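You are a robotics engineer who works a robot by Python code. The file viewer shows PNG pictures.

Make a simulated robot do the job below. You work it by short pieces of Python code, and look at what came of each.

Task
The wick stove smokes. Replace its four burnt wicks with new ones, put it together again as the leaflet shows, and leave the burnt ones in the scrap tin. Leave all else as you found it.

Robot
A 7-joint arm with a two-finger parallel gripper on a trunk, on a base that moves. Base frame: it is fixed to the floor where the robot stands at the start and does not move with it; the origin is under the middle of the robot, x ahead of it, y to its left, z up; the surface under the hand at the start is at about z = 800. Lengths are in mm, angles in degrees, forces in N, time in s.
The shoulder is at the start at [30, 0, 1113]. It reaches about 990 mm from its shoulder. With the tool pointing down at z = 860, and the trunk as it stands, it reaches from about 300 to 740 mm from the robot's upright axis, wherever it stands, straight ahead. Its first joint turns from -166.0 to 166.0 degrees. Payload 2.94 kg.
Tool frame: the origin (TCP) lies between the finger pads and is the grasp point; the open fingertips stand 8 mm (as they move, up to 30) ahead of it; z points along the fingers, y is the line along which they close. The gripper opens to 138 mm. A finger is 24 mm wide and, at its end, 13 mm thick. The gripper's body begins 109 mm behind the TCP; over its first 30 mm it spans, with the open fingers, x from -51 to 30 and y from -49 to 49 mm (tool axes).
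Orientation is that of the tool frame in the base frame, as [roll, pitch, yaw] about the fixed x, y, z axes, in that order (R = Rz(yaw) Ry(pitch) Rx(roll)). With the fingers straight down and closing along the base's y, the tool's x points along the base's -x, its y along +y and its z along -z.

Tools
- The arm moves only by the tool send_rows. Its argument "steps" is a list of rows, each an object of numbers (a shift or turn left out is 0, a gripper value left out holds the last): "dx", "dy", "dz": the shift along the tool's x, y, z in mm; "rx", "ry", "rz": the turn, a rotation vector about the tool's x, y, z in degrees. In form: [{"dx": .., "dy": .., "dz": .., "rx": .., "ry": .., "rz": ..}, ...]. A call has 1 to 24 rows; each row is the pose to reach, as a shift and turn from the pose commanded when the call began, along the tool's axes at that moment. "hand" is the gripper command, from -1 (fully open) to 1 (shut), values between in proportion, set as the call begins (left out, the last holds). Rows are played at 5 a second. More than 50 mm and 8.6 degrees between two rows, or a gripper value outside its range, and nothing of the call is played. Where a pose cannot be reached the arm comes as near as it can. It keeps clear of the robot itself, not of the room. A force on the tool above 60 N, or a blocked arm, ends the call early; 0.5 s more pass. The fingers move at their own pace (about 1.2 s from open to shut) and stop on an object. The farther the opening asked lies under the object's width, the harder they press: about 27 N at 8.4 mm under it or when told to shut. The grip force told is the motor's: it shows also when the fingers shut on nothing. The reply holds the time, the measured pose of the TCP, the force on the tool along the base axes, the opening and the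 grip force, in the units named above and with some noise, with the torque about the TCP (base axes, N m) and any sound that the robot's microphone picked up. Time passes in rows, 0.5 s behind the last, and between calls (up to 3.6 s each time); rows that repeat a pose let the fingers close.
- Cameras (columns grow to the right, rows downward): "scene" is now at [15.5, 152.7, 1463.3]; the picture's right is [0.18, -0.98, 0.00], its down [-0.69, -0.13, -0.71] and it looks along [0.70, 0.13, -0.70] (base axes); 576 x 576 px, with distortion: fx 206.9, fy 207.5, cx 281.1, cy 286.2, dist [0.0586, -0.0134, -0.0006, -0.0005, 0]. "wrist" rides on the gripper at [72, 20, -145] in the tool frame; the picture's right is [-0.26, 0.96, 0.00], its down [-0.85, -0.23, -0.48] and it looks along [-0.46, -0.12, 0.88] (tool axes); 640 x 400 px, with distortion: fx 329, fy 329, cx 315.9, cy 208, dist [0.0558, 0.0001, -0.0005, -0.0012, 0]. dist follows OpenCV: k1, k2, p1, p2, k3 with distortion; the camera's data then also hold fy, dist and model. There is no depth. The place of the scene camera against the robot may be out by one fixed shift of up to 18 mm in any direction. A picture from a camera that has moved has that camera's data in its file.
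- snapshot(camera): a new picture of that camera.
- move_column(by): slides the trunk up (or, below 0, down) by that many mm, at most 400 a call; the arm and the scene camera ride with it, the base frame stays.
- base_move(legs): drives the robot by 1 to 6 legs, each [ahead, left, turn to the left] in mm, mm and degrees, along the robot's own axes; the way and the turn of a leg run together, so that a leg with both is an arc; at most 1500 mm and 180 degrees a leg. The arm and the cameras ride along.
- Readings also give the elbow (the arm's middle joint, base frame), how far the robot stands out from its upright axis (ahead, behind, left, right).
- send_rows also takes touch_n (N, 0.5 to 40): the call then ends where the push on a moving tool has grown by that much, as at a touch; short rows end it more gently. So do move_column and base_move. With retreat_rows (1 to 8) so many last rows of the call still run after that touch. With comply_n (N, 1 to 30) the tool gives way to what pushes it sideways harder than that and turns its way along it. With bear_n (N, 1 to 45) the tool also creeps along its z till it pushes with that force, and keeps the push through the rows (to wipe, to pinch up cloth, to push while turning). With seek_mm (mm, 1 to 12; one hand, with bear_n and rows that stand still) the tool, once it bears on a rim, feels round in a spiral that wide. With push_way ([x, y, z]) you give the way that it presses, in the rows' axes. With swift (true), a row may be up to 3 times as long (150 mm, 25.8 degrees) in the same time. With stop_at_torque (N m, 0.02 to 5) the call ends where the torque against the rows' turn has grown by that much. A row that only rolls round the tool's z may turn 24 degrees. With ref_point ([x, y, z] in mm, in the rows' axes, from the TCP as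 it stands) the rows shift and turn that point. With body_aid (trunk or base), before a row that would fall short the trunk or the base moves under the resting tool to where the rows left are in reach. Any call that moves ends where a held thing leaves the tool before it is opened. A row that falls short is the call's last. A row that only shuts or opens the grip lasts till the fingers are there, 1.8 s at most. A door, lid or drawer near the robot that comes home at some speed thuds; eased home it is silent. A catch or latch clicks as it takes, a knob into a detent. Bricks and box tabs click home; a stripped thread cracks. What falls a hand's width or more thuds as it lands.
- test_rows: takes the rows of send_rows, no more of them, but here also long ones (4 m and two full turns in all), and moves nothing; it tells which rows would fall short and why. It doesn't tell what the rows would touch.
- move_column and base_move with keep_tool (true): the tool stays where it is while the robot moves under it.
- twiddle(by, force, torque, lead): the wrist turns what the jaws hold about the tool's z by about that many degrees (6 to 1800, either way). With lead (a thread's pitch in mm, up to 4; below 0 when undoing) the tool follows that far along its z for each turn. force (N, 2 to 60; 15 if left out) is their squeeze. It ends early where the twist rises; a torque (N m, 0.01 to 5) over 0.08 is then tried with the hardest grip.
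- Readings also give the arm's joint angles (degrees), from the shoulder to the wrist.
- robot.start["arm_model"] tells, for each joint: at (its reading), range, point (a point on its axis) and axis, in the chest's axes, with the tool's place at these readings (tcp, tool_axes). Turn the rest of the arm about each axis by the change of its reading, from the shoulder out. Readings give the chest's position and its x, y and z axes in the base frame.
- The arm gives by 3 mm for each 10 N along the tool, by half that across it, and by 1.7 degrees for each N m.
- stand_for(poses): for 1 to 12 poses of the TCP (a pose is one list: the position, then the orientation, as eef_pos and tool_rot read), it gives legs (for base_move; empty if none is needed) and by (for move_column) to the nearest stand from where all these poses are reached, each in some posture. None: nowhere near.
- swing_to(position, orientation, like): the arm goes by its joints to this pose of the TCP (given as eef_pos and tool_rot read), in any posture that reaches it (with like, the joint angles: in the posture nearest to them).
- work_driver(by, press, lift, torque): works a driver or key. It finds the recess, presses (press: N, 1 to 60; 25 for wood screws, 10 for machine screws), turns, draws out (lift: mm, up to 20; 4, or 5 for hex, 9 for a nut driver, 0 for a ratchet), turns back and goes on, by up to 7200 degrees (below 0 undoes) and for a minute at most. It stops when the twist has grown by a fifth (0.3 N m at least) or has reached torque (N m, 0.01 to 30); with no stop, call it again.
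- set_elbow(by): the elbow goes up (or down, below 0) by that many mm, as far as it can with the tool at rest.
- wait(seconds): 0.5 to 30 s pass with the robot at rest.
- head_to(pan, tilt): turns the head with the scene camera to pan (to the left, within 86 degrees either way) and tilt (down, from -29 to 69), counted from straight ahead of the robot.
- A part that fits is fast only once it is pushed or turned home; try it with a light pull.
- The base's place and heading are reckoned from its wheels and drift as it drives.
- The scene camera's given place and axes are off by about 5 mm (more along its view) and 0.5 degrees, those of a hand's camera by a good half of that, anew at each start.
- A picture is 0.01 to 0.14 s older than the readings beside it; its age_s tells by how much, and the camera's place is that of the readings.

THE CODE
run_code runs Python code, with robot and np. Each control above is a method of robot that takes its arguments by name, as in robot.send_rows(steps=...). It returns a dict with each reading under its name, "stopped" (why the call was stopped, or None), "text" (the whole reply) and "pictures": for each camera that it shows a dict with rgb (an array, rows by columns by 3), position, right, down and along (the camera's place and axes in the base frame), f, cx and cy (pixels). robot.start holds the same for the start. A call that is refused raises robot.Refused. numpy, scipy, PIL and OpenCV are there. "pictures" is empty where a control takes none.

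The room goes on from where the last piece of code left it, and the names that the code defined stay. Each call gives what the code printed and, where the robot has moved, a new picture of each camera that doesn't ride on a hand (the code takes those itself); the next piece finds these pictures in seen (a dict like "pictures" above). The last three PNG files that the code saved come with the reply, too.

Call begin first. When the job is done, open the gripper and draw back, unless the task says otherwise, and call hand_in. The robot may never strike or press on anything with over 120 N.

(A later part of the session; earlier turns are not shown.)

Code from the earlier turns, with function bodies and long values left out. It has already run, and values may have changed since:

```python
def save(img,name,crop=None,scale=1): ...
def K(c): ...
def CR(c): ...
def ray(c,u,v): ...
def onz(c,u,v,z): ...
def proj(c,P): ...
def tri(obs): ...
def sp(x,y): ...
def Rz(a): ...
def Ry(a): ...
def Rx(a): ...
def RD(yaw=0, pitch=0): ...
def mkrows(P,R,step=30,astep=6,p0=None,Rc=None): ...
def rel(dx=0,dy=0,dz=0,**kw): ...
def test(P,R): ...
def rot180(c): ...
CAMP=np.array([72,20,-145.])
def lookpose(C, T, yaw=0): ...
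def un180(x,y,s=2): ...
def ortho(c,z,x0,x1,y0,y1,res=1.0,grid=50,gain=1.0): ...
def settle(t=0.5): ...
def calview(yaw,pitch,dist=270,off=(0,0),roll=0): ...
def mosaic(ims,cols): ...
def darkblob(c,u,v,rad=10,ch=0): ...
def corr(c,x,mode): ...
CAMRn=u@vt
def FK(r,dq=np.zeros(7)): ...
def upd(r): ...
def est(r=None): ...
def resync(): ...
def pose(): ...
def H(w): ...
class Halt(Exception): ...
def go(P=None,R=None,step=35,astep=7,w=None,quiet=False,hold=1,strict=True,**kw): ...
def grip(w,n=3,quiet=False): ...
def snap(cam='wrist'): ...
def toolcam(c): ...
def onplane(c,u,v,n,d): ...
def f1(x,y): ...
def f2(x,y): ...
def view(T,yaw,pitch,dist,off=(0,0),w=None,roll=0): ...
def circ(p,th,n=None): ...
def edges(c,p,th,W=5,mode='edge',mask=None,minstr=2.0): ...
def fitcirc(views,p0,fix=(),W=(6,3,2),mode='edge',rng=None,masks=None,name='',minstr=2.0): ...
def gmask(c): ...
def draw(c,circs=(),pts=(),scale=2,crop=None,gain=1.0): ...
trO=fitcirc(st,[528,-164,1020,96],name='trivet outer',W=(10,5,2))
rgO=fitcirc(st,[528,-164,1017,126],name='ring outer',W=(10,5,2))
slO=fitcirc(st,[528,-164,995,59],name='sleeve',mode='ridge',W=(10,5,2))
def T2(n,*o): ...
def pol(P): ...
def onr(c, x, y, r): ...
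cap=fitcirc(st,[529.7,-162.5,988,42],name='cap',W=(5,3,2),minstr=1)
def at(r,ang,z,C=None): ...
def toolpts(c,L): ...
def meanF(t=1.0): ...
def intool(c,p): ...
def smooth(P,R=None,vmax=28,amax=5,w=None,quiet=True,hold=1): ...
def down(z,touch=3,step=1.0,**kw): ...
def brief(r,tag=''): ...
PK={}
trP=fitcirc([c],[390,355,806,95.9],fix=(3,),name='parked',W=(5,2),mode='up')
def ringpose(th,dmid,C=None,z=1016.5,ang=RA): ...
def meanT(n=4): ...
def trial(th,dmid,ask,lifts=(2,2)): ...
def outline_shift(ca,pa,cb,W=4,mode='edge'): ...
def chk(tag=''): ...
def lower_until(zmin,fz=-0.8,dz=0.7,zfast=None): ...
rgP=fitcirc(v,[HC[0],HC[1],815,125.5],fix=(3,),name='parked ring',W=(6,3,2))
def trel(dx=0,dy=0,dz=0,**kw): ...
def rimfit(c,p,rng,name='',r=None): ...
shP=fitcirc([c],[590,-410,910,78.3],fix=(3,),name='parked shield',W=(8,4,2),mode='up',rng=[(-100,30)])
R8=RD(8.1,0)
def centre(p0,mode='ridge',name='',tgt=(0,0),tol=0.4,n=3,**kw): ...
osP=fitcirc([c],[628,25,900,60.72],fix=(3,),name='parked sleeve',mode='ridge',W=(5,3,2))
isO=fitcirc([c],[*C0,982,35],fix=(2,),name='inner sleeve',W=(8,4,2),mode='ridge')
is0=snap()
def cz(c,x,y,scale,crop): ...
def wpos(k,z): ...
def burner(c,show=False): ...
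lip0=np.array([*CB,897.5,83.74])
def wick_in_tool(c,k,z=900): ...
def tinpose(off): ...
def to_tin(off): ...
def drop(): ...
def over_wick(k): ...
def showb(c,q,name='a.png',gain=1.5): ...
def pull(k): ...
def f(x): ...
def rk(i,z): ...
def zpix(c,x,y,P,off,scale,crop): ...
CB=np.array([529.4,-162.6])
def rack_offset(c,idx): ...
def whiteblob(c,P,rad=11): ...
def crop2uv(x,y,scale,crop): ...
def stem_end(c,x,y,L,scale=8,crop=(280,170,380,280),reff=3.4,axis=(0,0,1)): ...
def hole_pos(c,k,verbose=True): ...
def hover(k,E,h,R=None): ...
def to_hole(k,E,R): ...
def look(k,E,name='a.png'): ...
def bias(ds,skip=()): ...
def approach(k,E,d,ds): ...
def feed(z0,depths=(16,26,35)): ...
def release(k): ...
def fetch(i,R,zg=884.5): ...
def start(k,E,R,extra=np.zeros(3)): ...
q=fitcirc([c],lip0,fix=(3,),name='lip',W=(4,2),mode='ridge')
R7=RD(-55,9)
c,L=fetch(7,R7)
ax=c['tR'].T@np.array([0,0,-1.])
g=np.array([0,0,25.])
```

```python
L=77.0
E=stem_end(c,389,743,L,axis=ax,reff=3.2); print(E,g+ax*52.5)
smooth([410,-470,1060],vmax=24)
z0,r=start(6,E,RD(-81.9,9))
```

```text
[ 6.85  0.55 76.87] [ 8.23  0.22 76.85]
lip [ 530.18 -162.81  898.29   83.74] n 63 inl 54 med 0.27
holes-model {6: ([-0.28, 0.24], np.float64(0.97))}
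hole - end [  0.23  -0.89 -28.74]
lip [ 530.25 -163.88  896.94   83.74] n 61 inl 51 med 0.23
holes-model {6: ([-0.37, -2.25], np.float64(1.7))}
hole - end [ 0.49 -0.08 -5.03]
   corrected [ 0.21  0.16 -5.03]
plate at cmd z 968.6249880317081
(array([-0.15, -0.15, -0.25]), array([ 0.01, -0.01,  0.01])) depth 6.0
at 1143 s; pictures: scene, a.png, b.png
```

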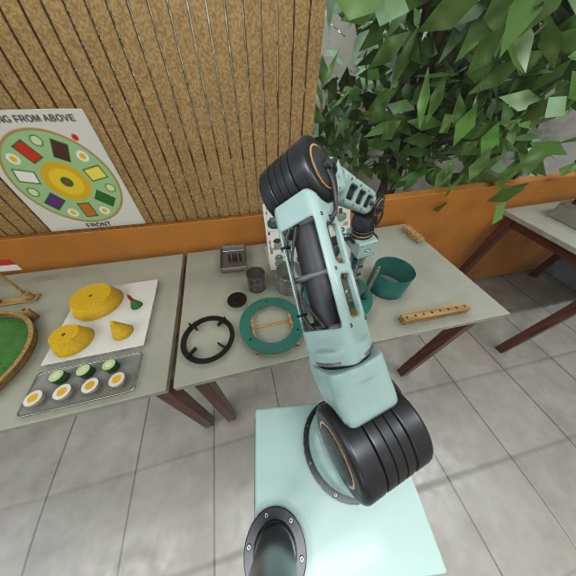

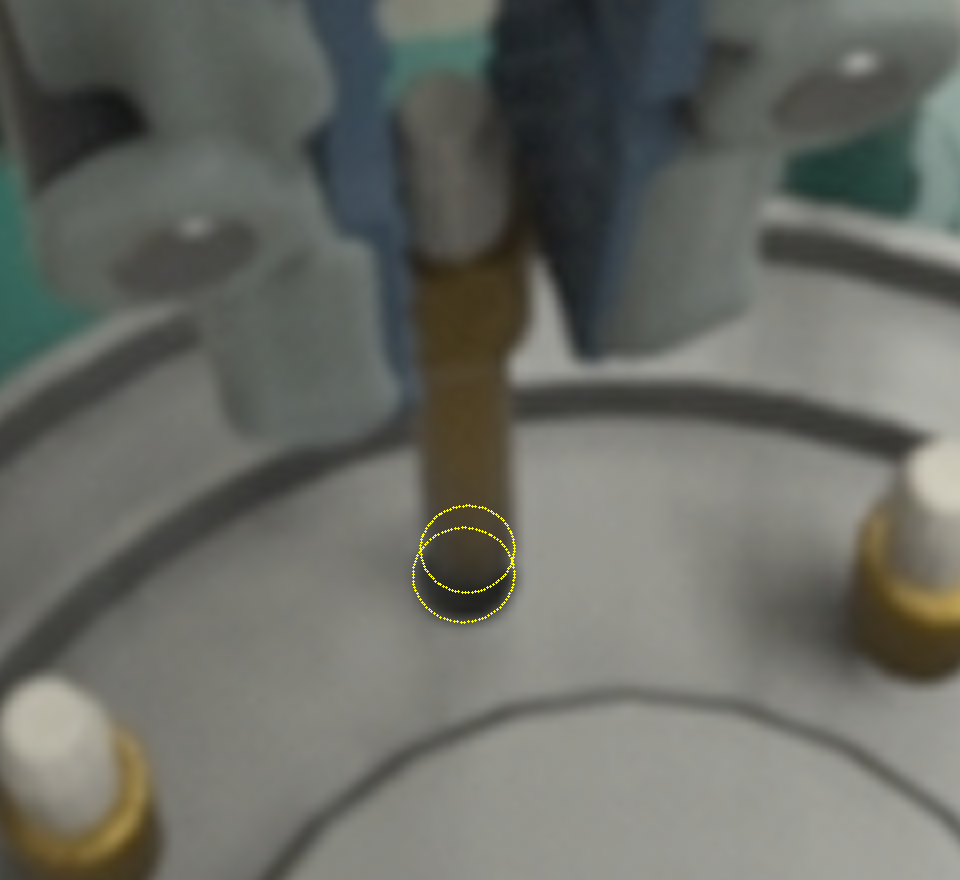

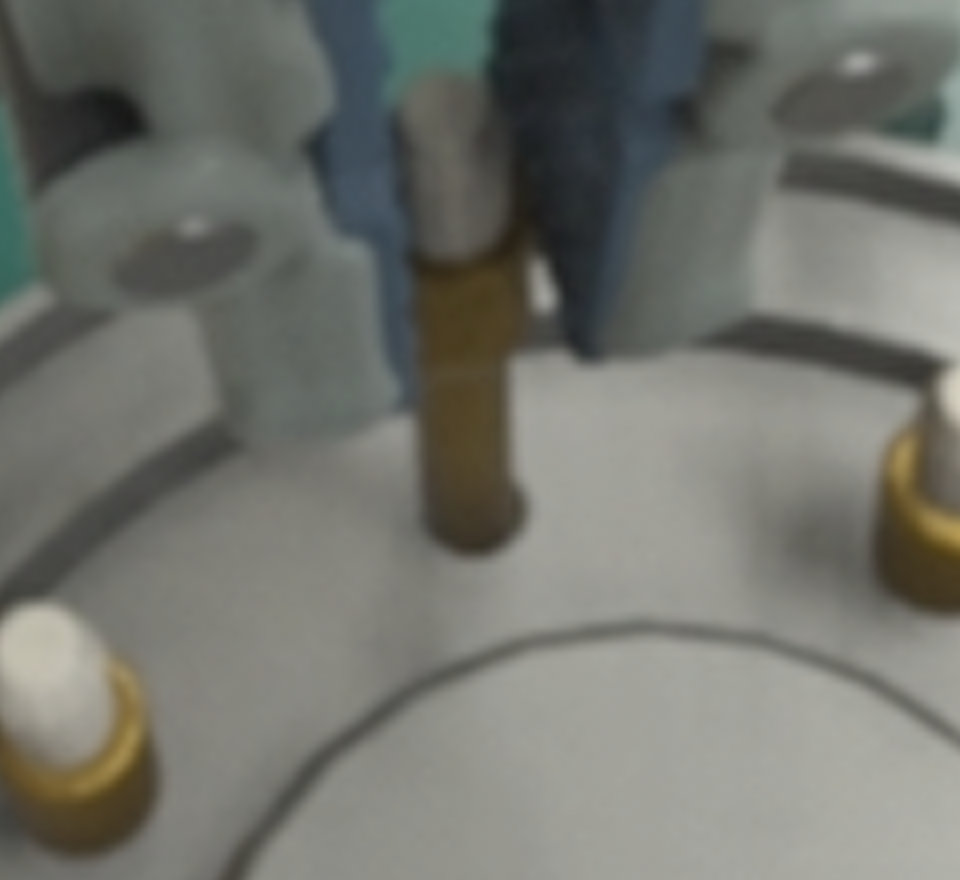

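```python
trel(0,-0.5,0,quiet=True)
feed(z0)
assert abs(est()[0][2]-930.5)<2.5
save(release(6),'a.png')
smooth([*pose()[0][:2],1090],vmax=28)
smooth([380,-183,1090],RD(8,15),w=138.2,vmax=28,amax=6)
R=RD(8,35); C=np.array([*CB,905])-R@CAMRn[2]*330; P=C-R@CAMP; print(P); test(P,R)
```

```text
depth 16.0 [ 0.15 -0.65 -0.25] [ 0.    0.03 -0.01] False
depth 26.0 [-0.2  -0.15 -0.8 ] [0.01 0.01 0.  ] False
depth 35.0 [-0.35 -0.25  0.15] [ 0.01  0.01 -0.03] False
go est [ 535.8 -207.8  931.5] err [ 1.3 -0.2  5.9] aerr [-0.2 -0.   0.2] F [0.5, 1.0, 0.8] T [-0.01, -0.01, 0.02] g 11.8 26.5 STOP:stopped in row 11: the force on the tool changed by as much as was asked; t 
seat depth 37.4 [ 535.25 -207.87  931.3 ] [ 0.9 -0.2  0.1] [ 0.03 -0.03 -0.01] True stopped in row 11: the force on the tool changed by as much as was asked; the commanded pose now lie
lip [ 529.73 -164.09  896.97   83.74] n 66 inl 54 med 0.34
[ 379.43 -162.41  978.35]
every row is in reach
at 1167 s; pictures: scene, a.png
```

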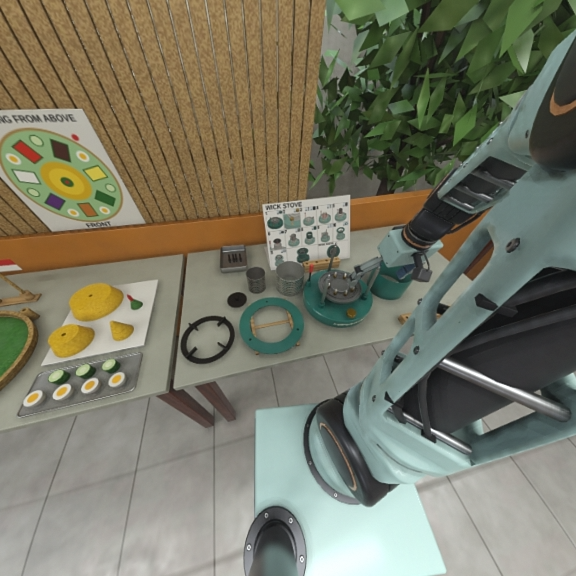

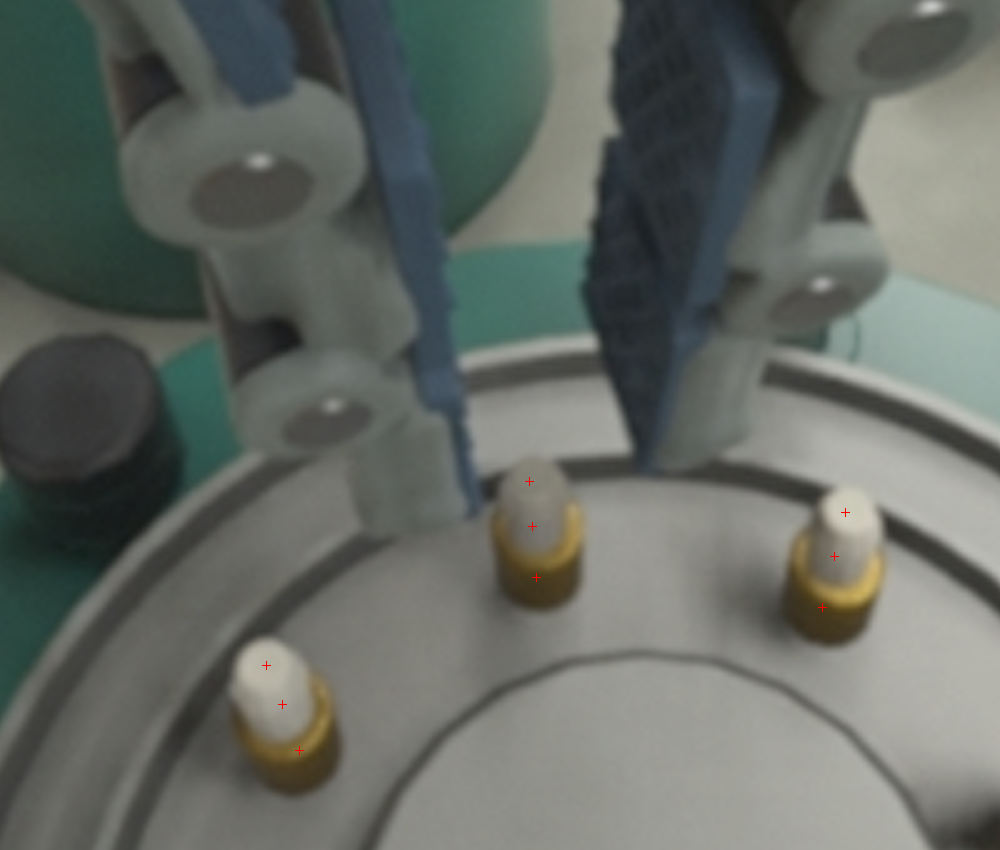

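```python
smooth(P,R,vmax=20,hold=3)
c=snap(); q=fitcirc([c],lip0,fix=(3,),name='lip',W=(4,2),mode='ridge')
save(draw(c,[],[at(49.95,7.96+45*j,z+q[2]-897.9,q[:2]) for j in range(8) for z in (919.5,)],gain=1.2,scale=7,crop=(225,130,425,260)),'a.png')
smooth([380,-170,1090],RD(8,15),vmax=24)
```

```text
lip [ 530.04 -162.69  898.17   83.74] n 99 inl 90 med 0.24
at 1172 s; pictures: scene, a.png
```

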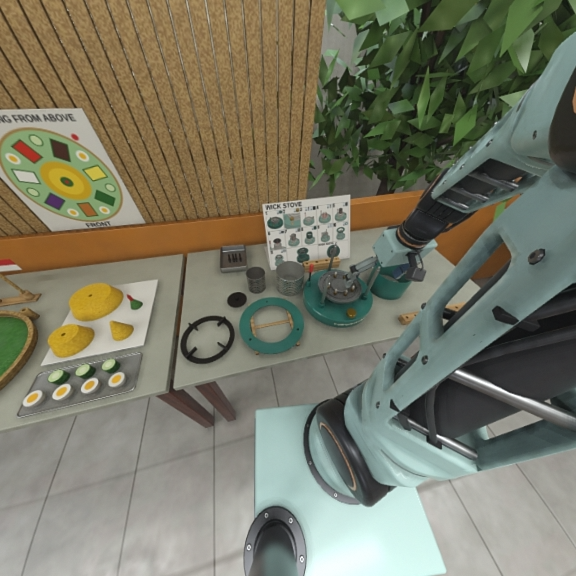

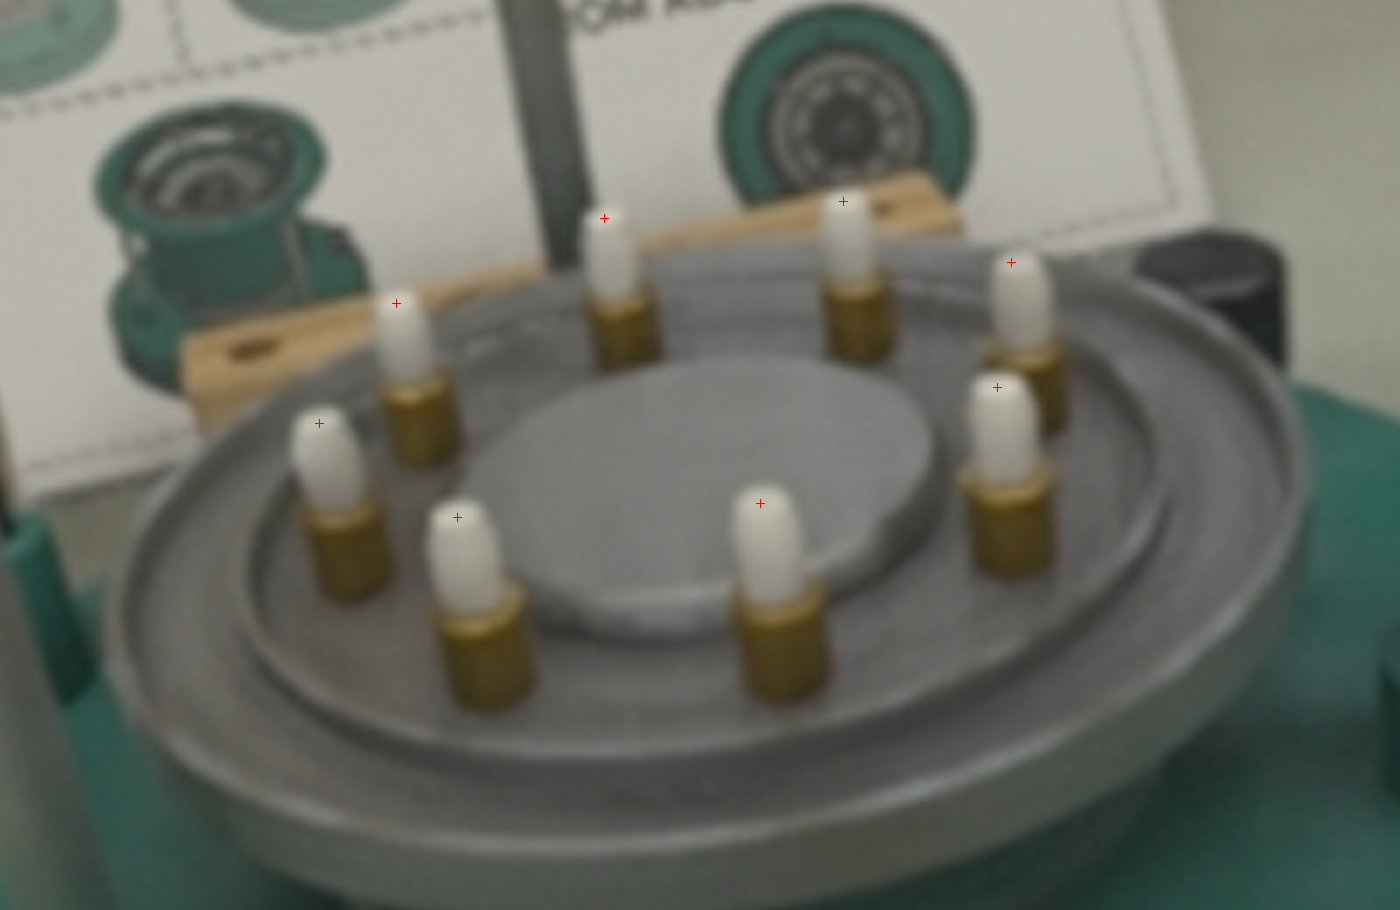

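```python
smooth([520,60,1100],R8,vmax=30,w=96)
smooth([633.5,175.5,1000],vmax=26); smooth([633.5,175.5,940],vmax=16,hold=2)
isP=np.array([634.4,175.4,890,40.])
c,q,t=centre(isP,name='inner',n=2,tol=0.5)
r=down(pose()[0][2]-(t[2]-3.4),touch=3,step=3)
c,q,t=centre(isP,name='inner',n=2,tol=0.6)
grip(85,3,quiet=True); grip(0,6); print(meanT(2))
rel(dz=15,step=2,touch_n=5); smooth(pose()[0]+[0,0,90],vmax=16)
def held_fit(c,top_z,r_top,bot_z,r_bot,rng=None,ytool=0):
    Pt=c['tp']+c['tR']@np.array([0,ytool,top_z]); Pb=c['tp']+c['tR']@np.array([0,ytool,bot_z])
    a=fitcirc([c],[*Pt,r_top],fix=(3,),name='top',mode='ridge',W=(4,3,2))
    b=fitcirc([c],[*Pb,r_bot],fix=(3,),name='bottom',mode='down',W=(5,3,2),rng=rng)
    ta,tb=[c['tR'].T@(x[:3]-c['tp']) for x in (a,b)]; print('in tool',ta,tb); return a,b,ta,tb
c=snap(); a,b,ta,tb=held_fit(c,3.4,40,93,39.4,rng=[(-110,125)])
save(draw(c,[a,b],gain=1.3),'a.png')
```

```text
inner [633.35 175.51 892.43  40.  ] n 109 inl 75 med 0.36
   in tool [-0.69 -0.63 46.03]
inner [633.48 175.25 893.33  40.  ] n 101 inl 79 med 0.33
   in tool [-0.01  0.5  45.74]
inner [633.79 175.49 891.98  40.  ] n 115 inl 99 med 0.33
   in tool [-0.12  0.48  3.37]
grip est [633.6 174.7 895.2] err [-0.7 -0.2 -2.4] aerr [-0.3  0.1  0.3] F [-0.2, 1.0, 0.4] T [-0.01, 0.04, -0.02] g 81.2 27.1  mean force: [0.1, -0.01, 0.18]
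(array([-0.6 , -0.45,  0.4 ]), array([ 0.05,  0.01, -0.02]))
go est [634.1 174.9 911.5] err [-0.2 -0.1 -1.2] aerr [-0.3  0.   0.3] F [0.0, 0.0, -0.9] T [0.01, 0.02, 0.0] g 81.2 26.9  
top [634.74 174.9  995.71  40.  ] n 83 inl 63 med 0.34
bottom [633.2  174.92 905.67  39.4 ] n 99 inl 98 med 0.0
in tool [-1.81 -0.29  5.89] [-0.54  0.34 95.93]
at 1191 s; pictures: scene, a.png
```

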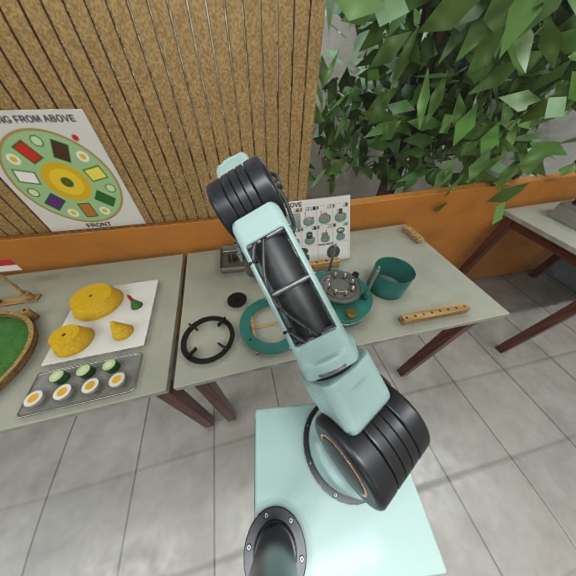

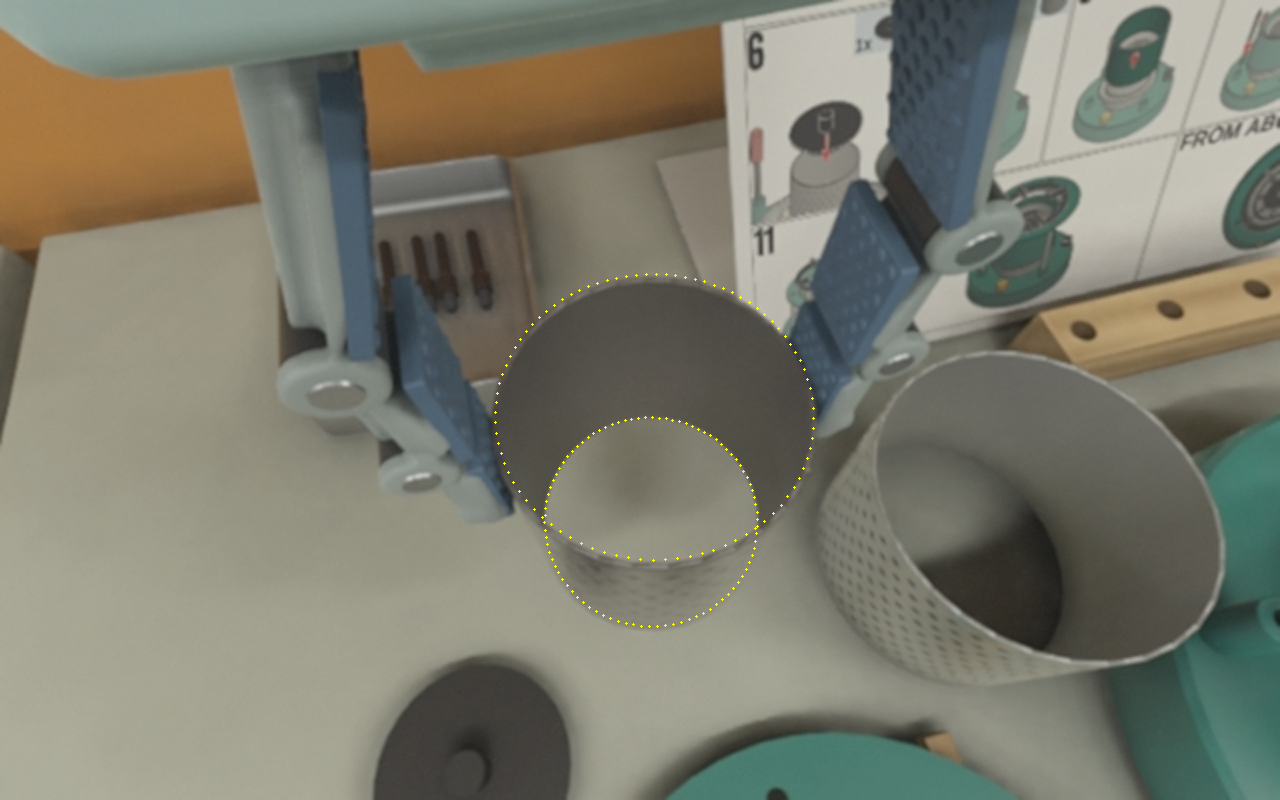

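```python
def lipfit(c,rng=None,name='lip'): return fitcirc([c],lip0,fix=(3,),name=name,W=(4,2),mode='ridge',rng=rng)
def servo_bottom(tb,fit=lipfit,n=3,tol=0.35):
    for i in range(n):
        c=snap(); q=fit(c); B=c['tp']+c['tR']@tb; d=q[:3]-B; d[2]=893.4+(q[2]-897.7)-B[2]; print('   seat - bottom',d)
        if np.hypot(d[0],d[1])<tol or i==n-1: return c,q,d
        go(pose()[0]+[0.85*d[0],0.85*d[1],0],quiet=True,hold=2)
tbI=np.array([-0.5,0.3,95.5])
smooth([600,120,1140],vmax=24)
smooth([CB[0]-1,CB[1],1140],vmax=24)
smooth([CB[0]-1,CB[1],893.4+95.5+40],vmax=14,hold=2)
c,q,d=servo_bottom(tbI,n=2)
r=down(pose()[0][2]+d[2]+12,touch=2.5,step=2); 
c,q,d=servo_bottom(tbI)
save(draw(c,[q],gain=1.3),'a.png')
r=down(pose()[0][2]+d[2]-4,touch=3,step=0.7); print(meanT(2),est()[0])
```

```text
lip [ 530.4  -163.27  897.52   83.74] n 78 inl 68 med 0.27
   seat - bottom [  1.4   -0.97 -39.11]
lip [ 530.28 -162.17  897.77   83.74] n 78 inl 72 med 0.28
   seat - bottom [ -0.35   0.72 -38.77]
lip [ 530.14 -162.57  897.14   83.74] n 76 inl 67 med 0.21
   seat - bottom [ -0.12   1.32 -12.93]
lip [ 530.32 -162.96  897.39   83.74] n 78 inl 64 med 0.22
   seat - bottom [ -0.4    0.24 -12.62]
lip [ 530.36 -162.98  897.23   83.74] n 77 inl 67 med 0.23
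   seat - bottom [ -0.36   0.31 -12.78]
go est [ 529.5 -161.1  988.8] err [0.3 1.  2.8] aerr [-0.3 -0.   0.2] F [-0.8, 0.5, -1.0] T [0.05, -0.01, 0.04] g 81.2 26.7 STOP:stopped in row 21: the force on the tool changed by as much as was asked; t 
(array([ 0.1 , -0.05, -1.1 ]), array([0.06, 0.01, 0.03])) [ 529.58 -161.09  988.89]
at 1212 s; pictures: scene, a.png
```

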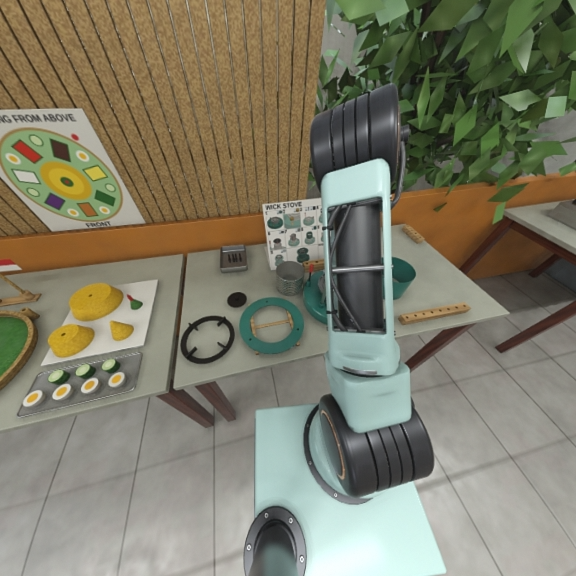

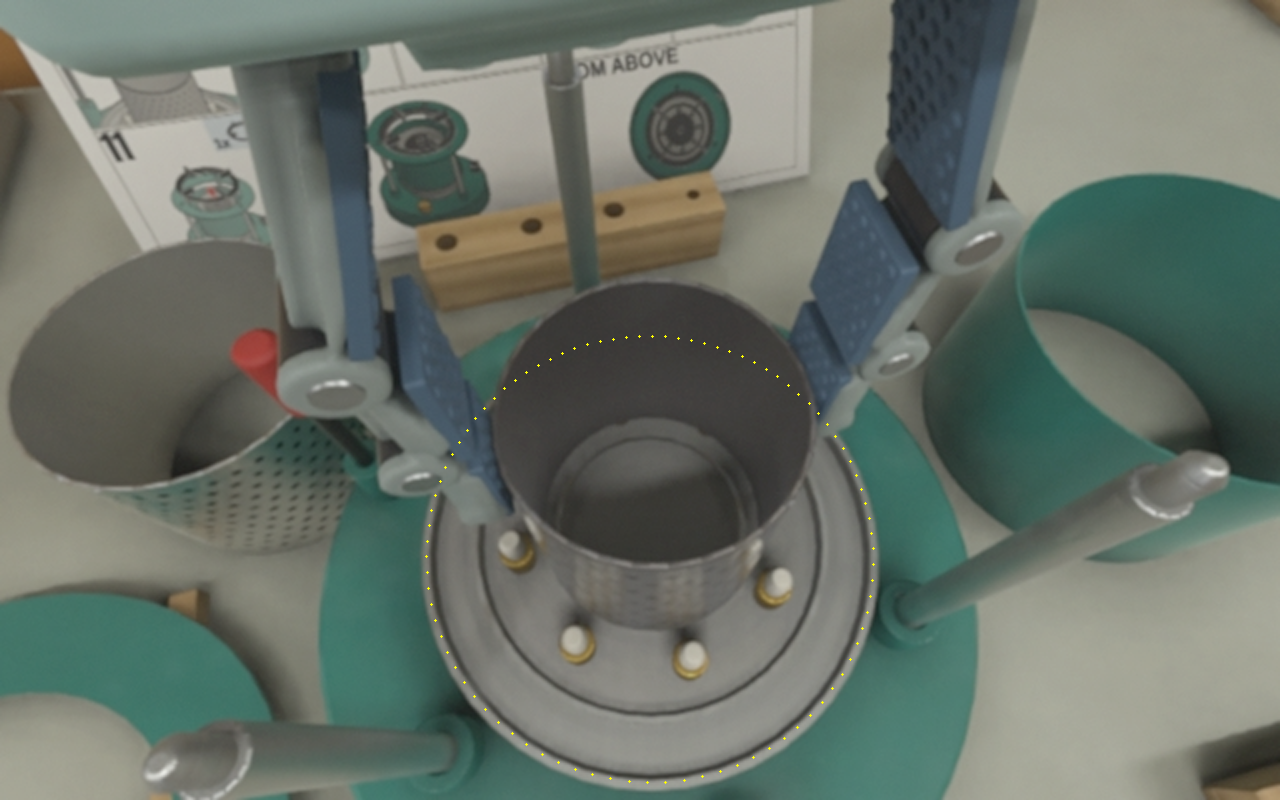

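```python
rel(dz=-0.6,quiet=True); grip(96,4); rel(dz=45,step=8,quiet=True,hold=2)
c=snap(); q=lipfit(c); a=fitcirc([c],isO,fix=(3,),name='inner',mode='ridge',W=(4,3,2)); print('inner - lip',a[:3]-q[:3])
save(draw(c,[q,a],gain=1.3),'a.png')
smooth([*pose()[0][:2],1095],vmax=20)
smooth([560.5,261,1095],vmax=30,w=30); smooth([560.5,261,880],vmax=26,hold=2)
capP=np.array([561.2,260.9,808.5,41.95])
c,q,t=centre(capP,mode='edge',name='cap',minstr=1,n=2,tol=0.5)
r=down(pose()[0][2]-(t[2]-32),touch=3,step=3)
c,q,t=centre(capP,mode='edge',name='cap',minstr=1,n=2,tol=0.6)
grip(19,3,quiet=True); grip(0,5)
rel(dz=15,step=3,touch_n=5); 
c=snap(); q=fitcirc([c],capP+[0,0,15,0],fix=(3,),name='cap',W=(4,2),minstr=1); tcap=c['tR'].T@(q[:3]-c['tp']); print(tcap)
save(draw(c,[q],gain=1.3),'b.png')
```

```text
grip est [ 529.5 -162.2  989.2] err [ 0.4 -0.1  1.3] aerr [-0.2 -0.   0.2] F [-0.4, -0.1, 0.2] T [-0.01, 0.01, 0.0] g 95.8 0.1  mean force: [0.07, 0.13, -0.05]
lip [ 530.82 -163.33  897.12   83.74] n 100 inl 91 med 0.25
inner [ 530.6  -163.38  982.59   40.  ] n 117 inl 107 med 0.24
inner - lip [-0.22 -0.04 85.46]
cap [561.07 261.04 808.09  41.95] n 104 inl 100 med 0.13
   in tool [-0.39 -0.34 71.42]
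cap [560.78 260.73 807.86  41.95] n 102 inl 93 med 0.21
   in tool [-0.66 -0.36 31.  ]
cap [560.49 260.93 808.49  41.95] n 102 inl 94 med 0.23
   in tool [ 0.23  0.83 31.07]
grip est [560.4 260.3 838.9] err [-0.8 -0.5 -1.7] aerr [-0.2 -0.1  0.2] F [0.0, 0.1, -1.1] T [0.06, -0.01, -0.01] g 16.2 26.5  mean force: [-0.03, 0.12, -0.06]
go est [559.9 261.8 853.9] err [-1.3  1.1 -1.6] aerr [-0.2 -0.1  0.2] F [-0.5, -0.4, -1.4] T [-0.01, 0.03, 0.02] g 16.2 26.8  
cap [560.02 261.62 822.89  41.95] n 101 inl 91 med 0.18
[ 0.17  0.21 31.18]
at 1232 s; pictures: scene, a.png, b.png
```

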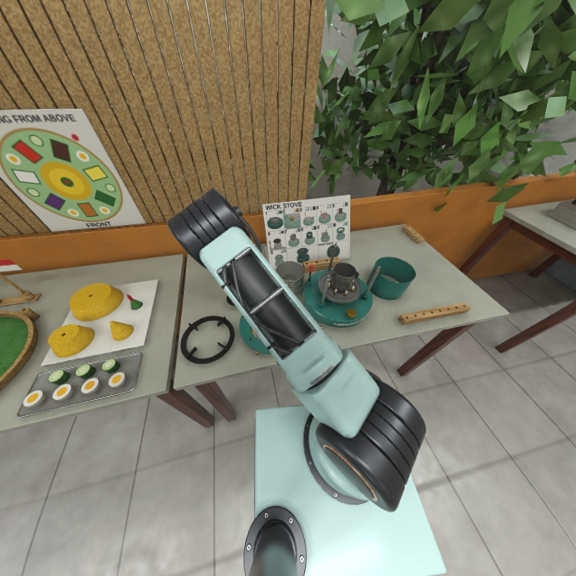

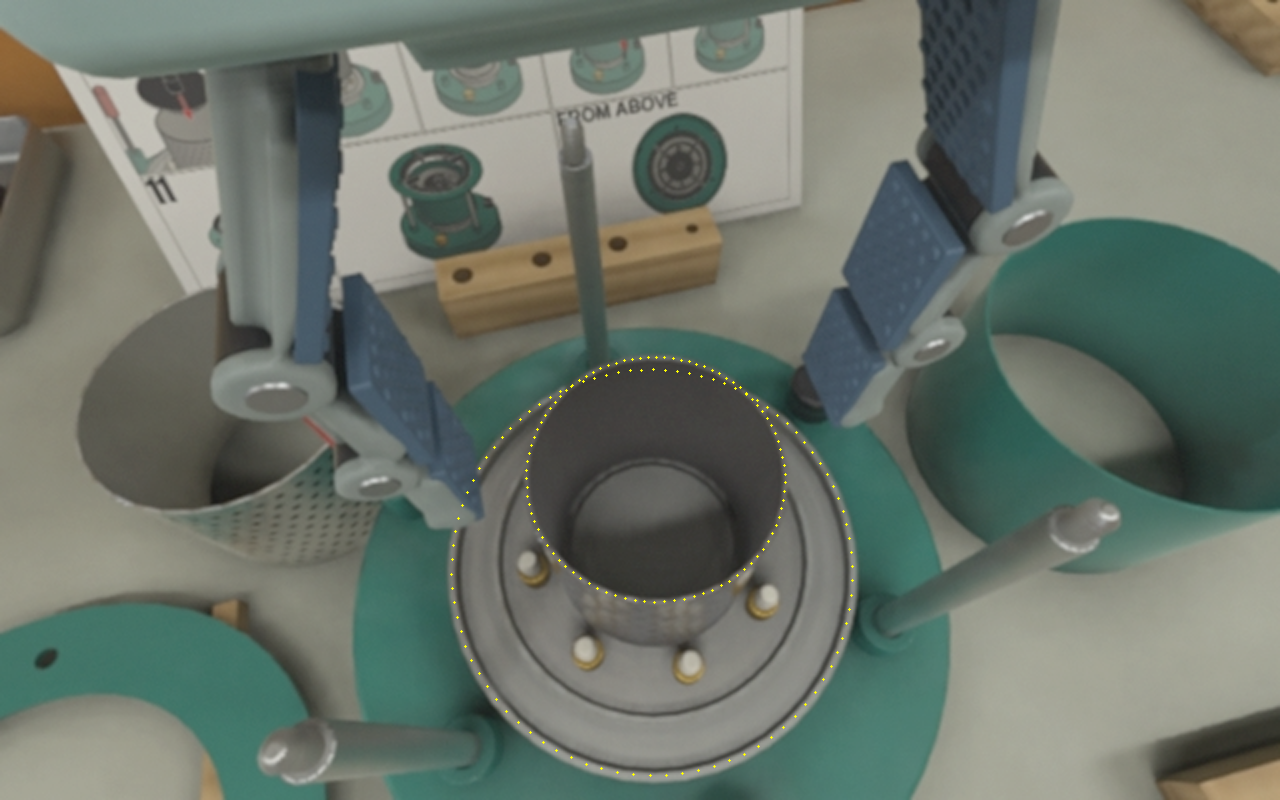

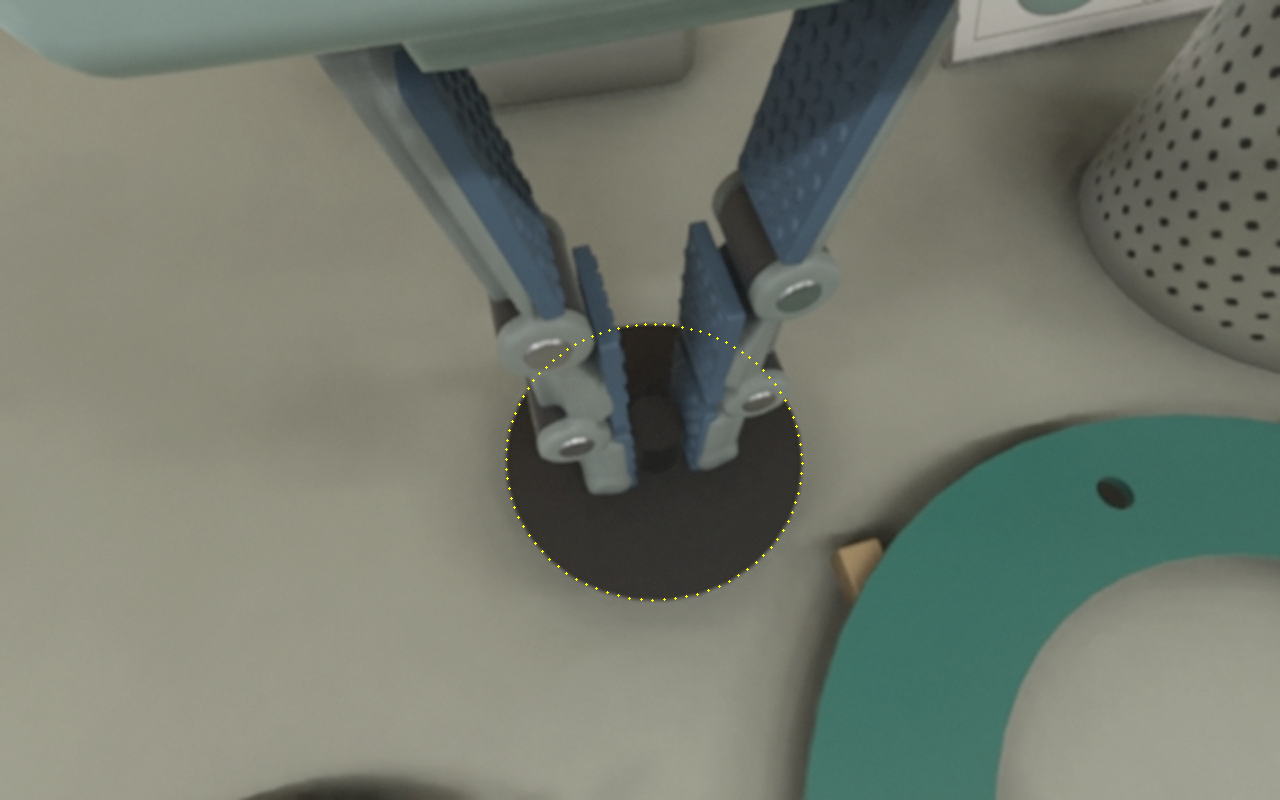

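```python
import inspect
print(pose(), est())
c=snap()
print(c.keys())
```

```text
(array([561.21, 260.74, 855.58]), array([[-0.99, -0.14,  0.  ],
       [-0.14,  0.99,  0.  ],
       [ 0.  ,  0.  , -1.  ]])) (array([559.94, 261.81, 853.95]), array([[-0.99, -0.14,  0.  ],
       [-0.14,  0.99, -0.  ],
       [-0.  , -0.  , -1.  ]]))
dict_keys(['position', 'right', 'down', 'along', 'f', 'cx', 'cy', 'fy', 'dist', 'model', 'age_s', 'rgb', 'r', 'g', 'raw', 'tp', 'tR'])
at 1232 s; pictures: none, as the robot has not moved
```

```python
print(cap, tcap, slO, osP, shP, rgP, rgO, trP, trO, PK)
save(c,'w0.png')
smooth([561.2,260.7,1095],vmax=22,quiet=False)
c=snap(); save(draw(c,scale=1.5 if False else 1),'w1.png')
```

```text
[ 529.64 -162.67  984.64   41.95] [ 0.17  0.21 31.18] [ 529.48 -162.56  993.06   60.72] [628.72  26.58 898.22  60.72] [ 589.5  -409.71  910.42   78.3 ] [430.09 117.91 815.33 125.5 ] [ 529.67 -162.56 1017.99  125.51] [390.3  356.3  807.47  95.9 ] [ 529.82 -162.51 1021.5    95.89] {'tr': array([338.16, 394.21, 837.32]), 'rg': array([330.73, 103.04, 832.7 ]), 'sh': array([ 512.14, -421.49,  914.8 ]), 'os': array([627.07,  26.88, 891.2 ]), 'is': array([634. , 175. , 891.5])}
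smooth est [ 560.7  261.3 1093.5] err [-0.5  0.6 -1.5] aerr [-0.2 -0.1  0.2] F [-0.1, -0.5, -0.5] T [0.0, -0.02, 0.01] g 16.2 26.5
at 1236 s; pictures: scene, w0.png, w1.png
```

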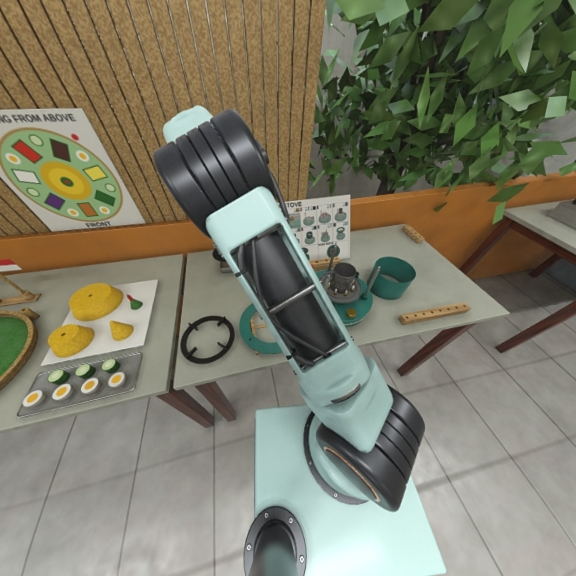

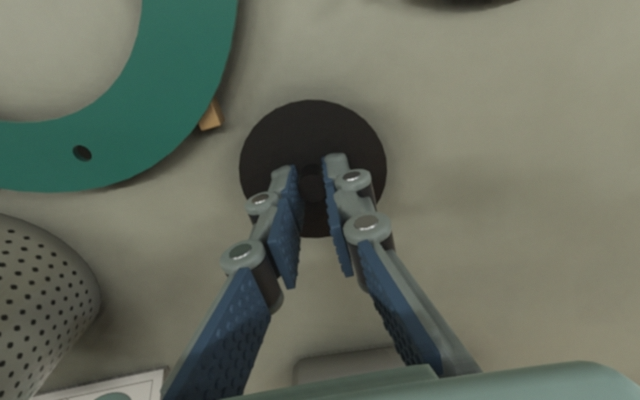

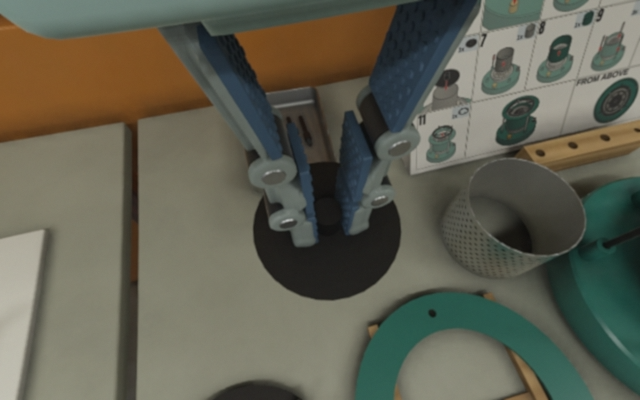

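```python
smooth([529.5,-162.7,1095],vmax=28,quiet=False)
c=snap(); save(draw(c,scale=2),'w1.png')
q=fitcirc([c],[*(c['tp']+c['tR']@tcap),41.95],fix=(3,),name='cap',mode='up',W=(4,3,2)); print(c['tR'].T@(q[:3]-c['tp']))
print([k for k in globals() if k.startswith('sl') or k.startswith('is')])
ql=lipfit(c)
```

```text
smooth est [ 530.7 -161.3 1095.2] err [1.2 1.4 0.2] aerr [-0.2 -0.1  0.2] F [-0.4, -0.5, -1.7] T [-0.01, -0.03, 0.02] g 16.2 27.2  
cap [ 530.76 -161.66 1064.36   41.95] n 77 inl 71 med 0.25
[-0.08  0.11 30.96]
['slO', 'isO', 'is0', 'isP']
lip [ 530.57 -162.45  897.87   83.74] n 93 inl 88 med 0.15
at 1241 s; pictures: scene, w1.png
```

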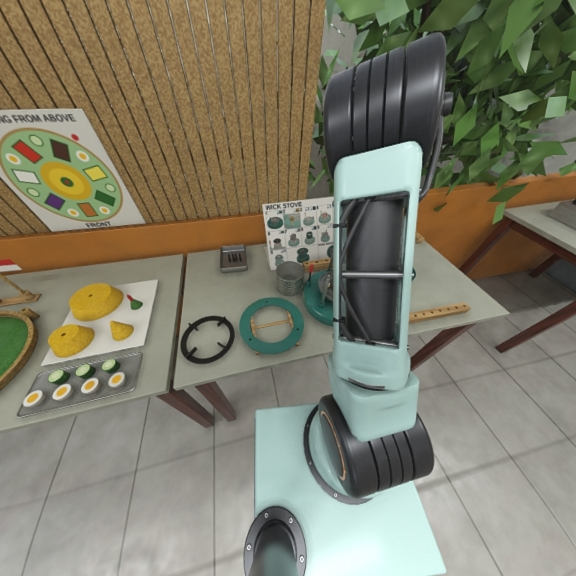

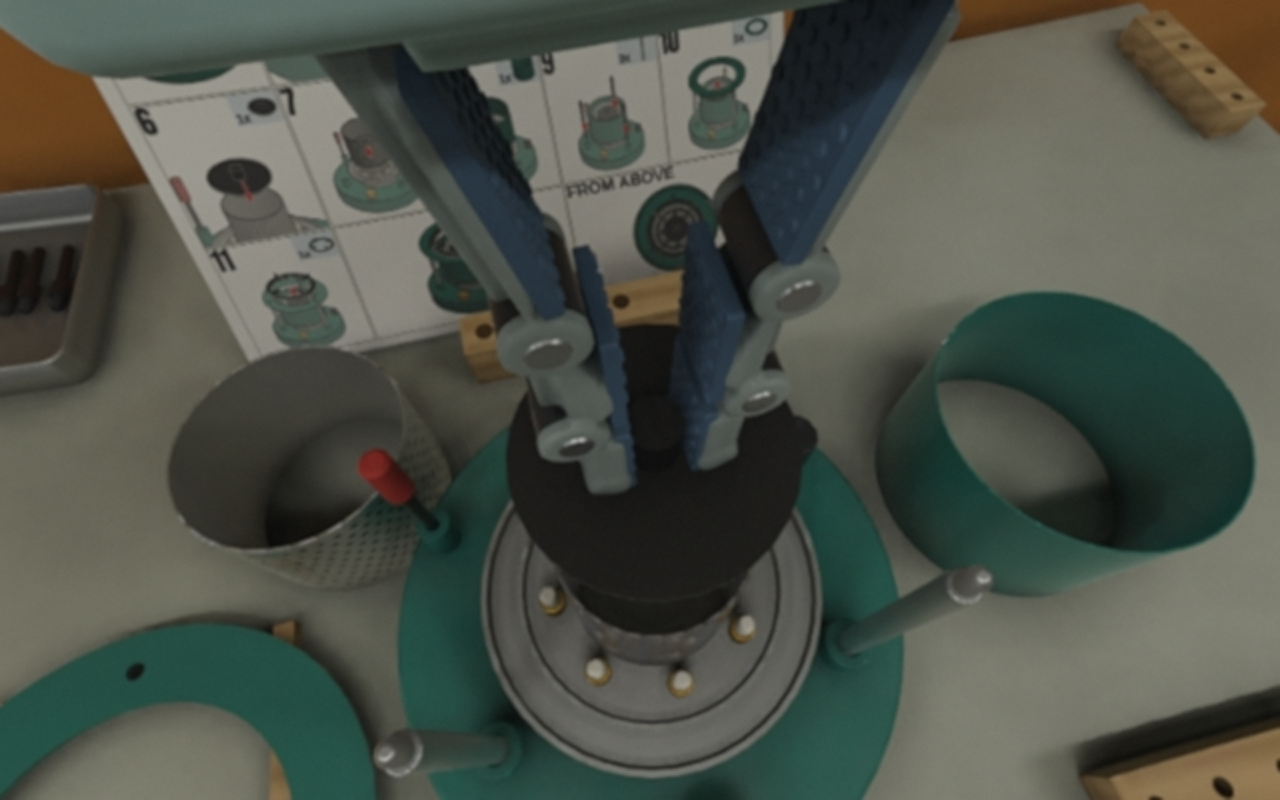

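```python
print(isO,is0)
smooth([529.2,-163.5,1032],vmax=12,quiet=False)
c,q,d=servo_bottom(np.array([0.05,0.15,39.7]),n=4,tol=0.3)
save(draw(c,[q],scale=2),'w1.png'); print(pose()[0],est()[0])
```

```text
[ 530.69 -162.44  982.     40.  ] {'position': array([ 456.75, -150.94, 1129.38]), 'right': array([0.12, 0.99, 0.  ]), 'down': array([ 0.87, -0.11,  0.48]), 'along': array([ 0.48, -0.06, -0.88]), 'f': 329.0, 'cx': 315.9, 'cy': 208.0, 'fy': 329.0, 'dist': array([ 0.06,  0.  , -0.  , -0.  ,  0.  ]), 'model': 'radial', 'age_s': 0.02, 'rgb': array([[[121,  99,  67],
        [119,  98,  66],
        [117,  96,  65],
        ...,
        [154, 155, 137],
        [154, 155, 137],
        [156, 156, 139]],

       [[117,  98,  67],
        [116,  97,  66],
        [116,  96,  66],
        ...,
        [157, 156, 139],
        [157, 156, 138],
        [157, 157, 138]],

       [[105,  89,  61],
        [106,  90,  61],
        [108,  91,  63],
        ...,
        [157, 156, 138],
        [157, 157, 138],
        [157, 156, 137]],

       ...,

       [[121, 120, 104],
        [124, 123, 107],
        [127, 126, 110],
        ...,
        [123, 144, 136],
        [123, 142, 135],
        [124, 144, 136]],

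       [[118, 118, 102],
        [119, 119, 104],
        [122, 121, 105],
        ...,
        [123, 145, 136],
        [123, 144, 136],
        [123, 143, 135]],

       [[113, 114,  98],
        [117, 116, 101],
        [118, 117, 103],
        ...,
        [124, 146, 137],
        [124, 146, 137],
        [122, 145, 136]]], shape=(400, 640, 3), dtype=uint8), 'r': {'stopped': None, 'time_s': 646.4, 'eef_pos': [530.7, -162.7, 987.3], 'tool_rot': [-180.0, 0.4, -171.6], 'wrist_force': [-0.5, -0.5, 0.5], 'mean force': [0.12, -0.25, 0.25], 'ft_torque': [-0.01, -0.01, 0.01], 'grip_width': 81.2, 'finger_force': 26.3, 'joint angles': [-8.3, 39.3, -37.1, 94.6, 28.0, 55.3, -47.0], 'elbow': [280.0, 12.7, 1431.7], 'trunk travel left (down, up)': [-390.0, 63.0], 'robot x, y, heading': [-1.3, 2.7, -0.1], 'stands out': [582.0, 283.0, 283.0, 283.0], 'chest position': [1.1, 0.3, 1170.4], 'chest axes': [[1.0, 0.0, 0.0], [0.0, 1.0, 0.0], [0.0, 0.0, 1.0]], 'head pan, tilt': [-4.9, 48.0]}, 'g': 81.2, 'raw': (array([ 455.4, -154.2, 1131.5]), array([[ 0.12,  0.99,  0.  ],
       [ 0.87, -0.11,  0.48],
       [ 0.48, -0.06, -0.88]])), 'tp': array([ 530.75, -162.3 ,  986.76]), 'tR': array([[-0.99, -0.15,  0.01],
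       [-0.15,  0.99,  0.  ],
       [-0.01,  0.  , -1.  ]])}
smooth est [ 530.5 -162.7 1033. ] err [1.3 0.8 1. ] aerr [-0.2 -0.1  0.2] F [0.3, -0.3, -1.2] T [-0.02, -0.01, -0.04] g 16.2 27.1  
lip [ 530.55 -162.35  897.56   83.74] n 90 inl 85 med 0.24
   seat - bottom [   0.08    0.42 -100.14]
lip [ 530.68 -162.35  897.5    83.74] n 92 inl 84 med 0.26
   seat - bottom [   0.32    0.44 -100.37]
lip [ 530.7  -162.34  897.56   83.74] n 91 inl 85 med 0.28
   seat - bottom [   0.34    0.46 -100.25]
lip [ 530.13 -162.22  897.34   83.74] n 94 inl 81 med 0.24
   seat - bottom [  0.08  -0.62 -99.62]
[ 529.83 -162.38 1032.  ] [ 530.15 -161.27 1032.11]
at 1245 s; pictures: scene, w1.png
```

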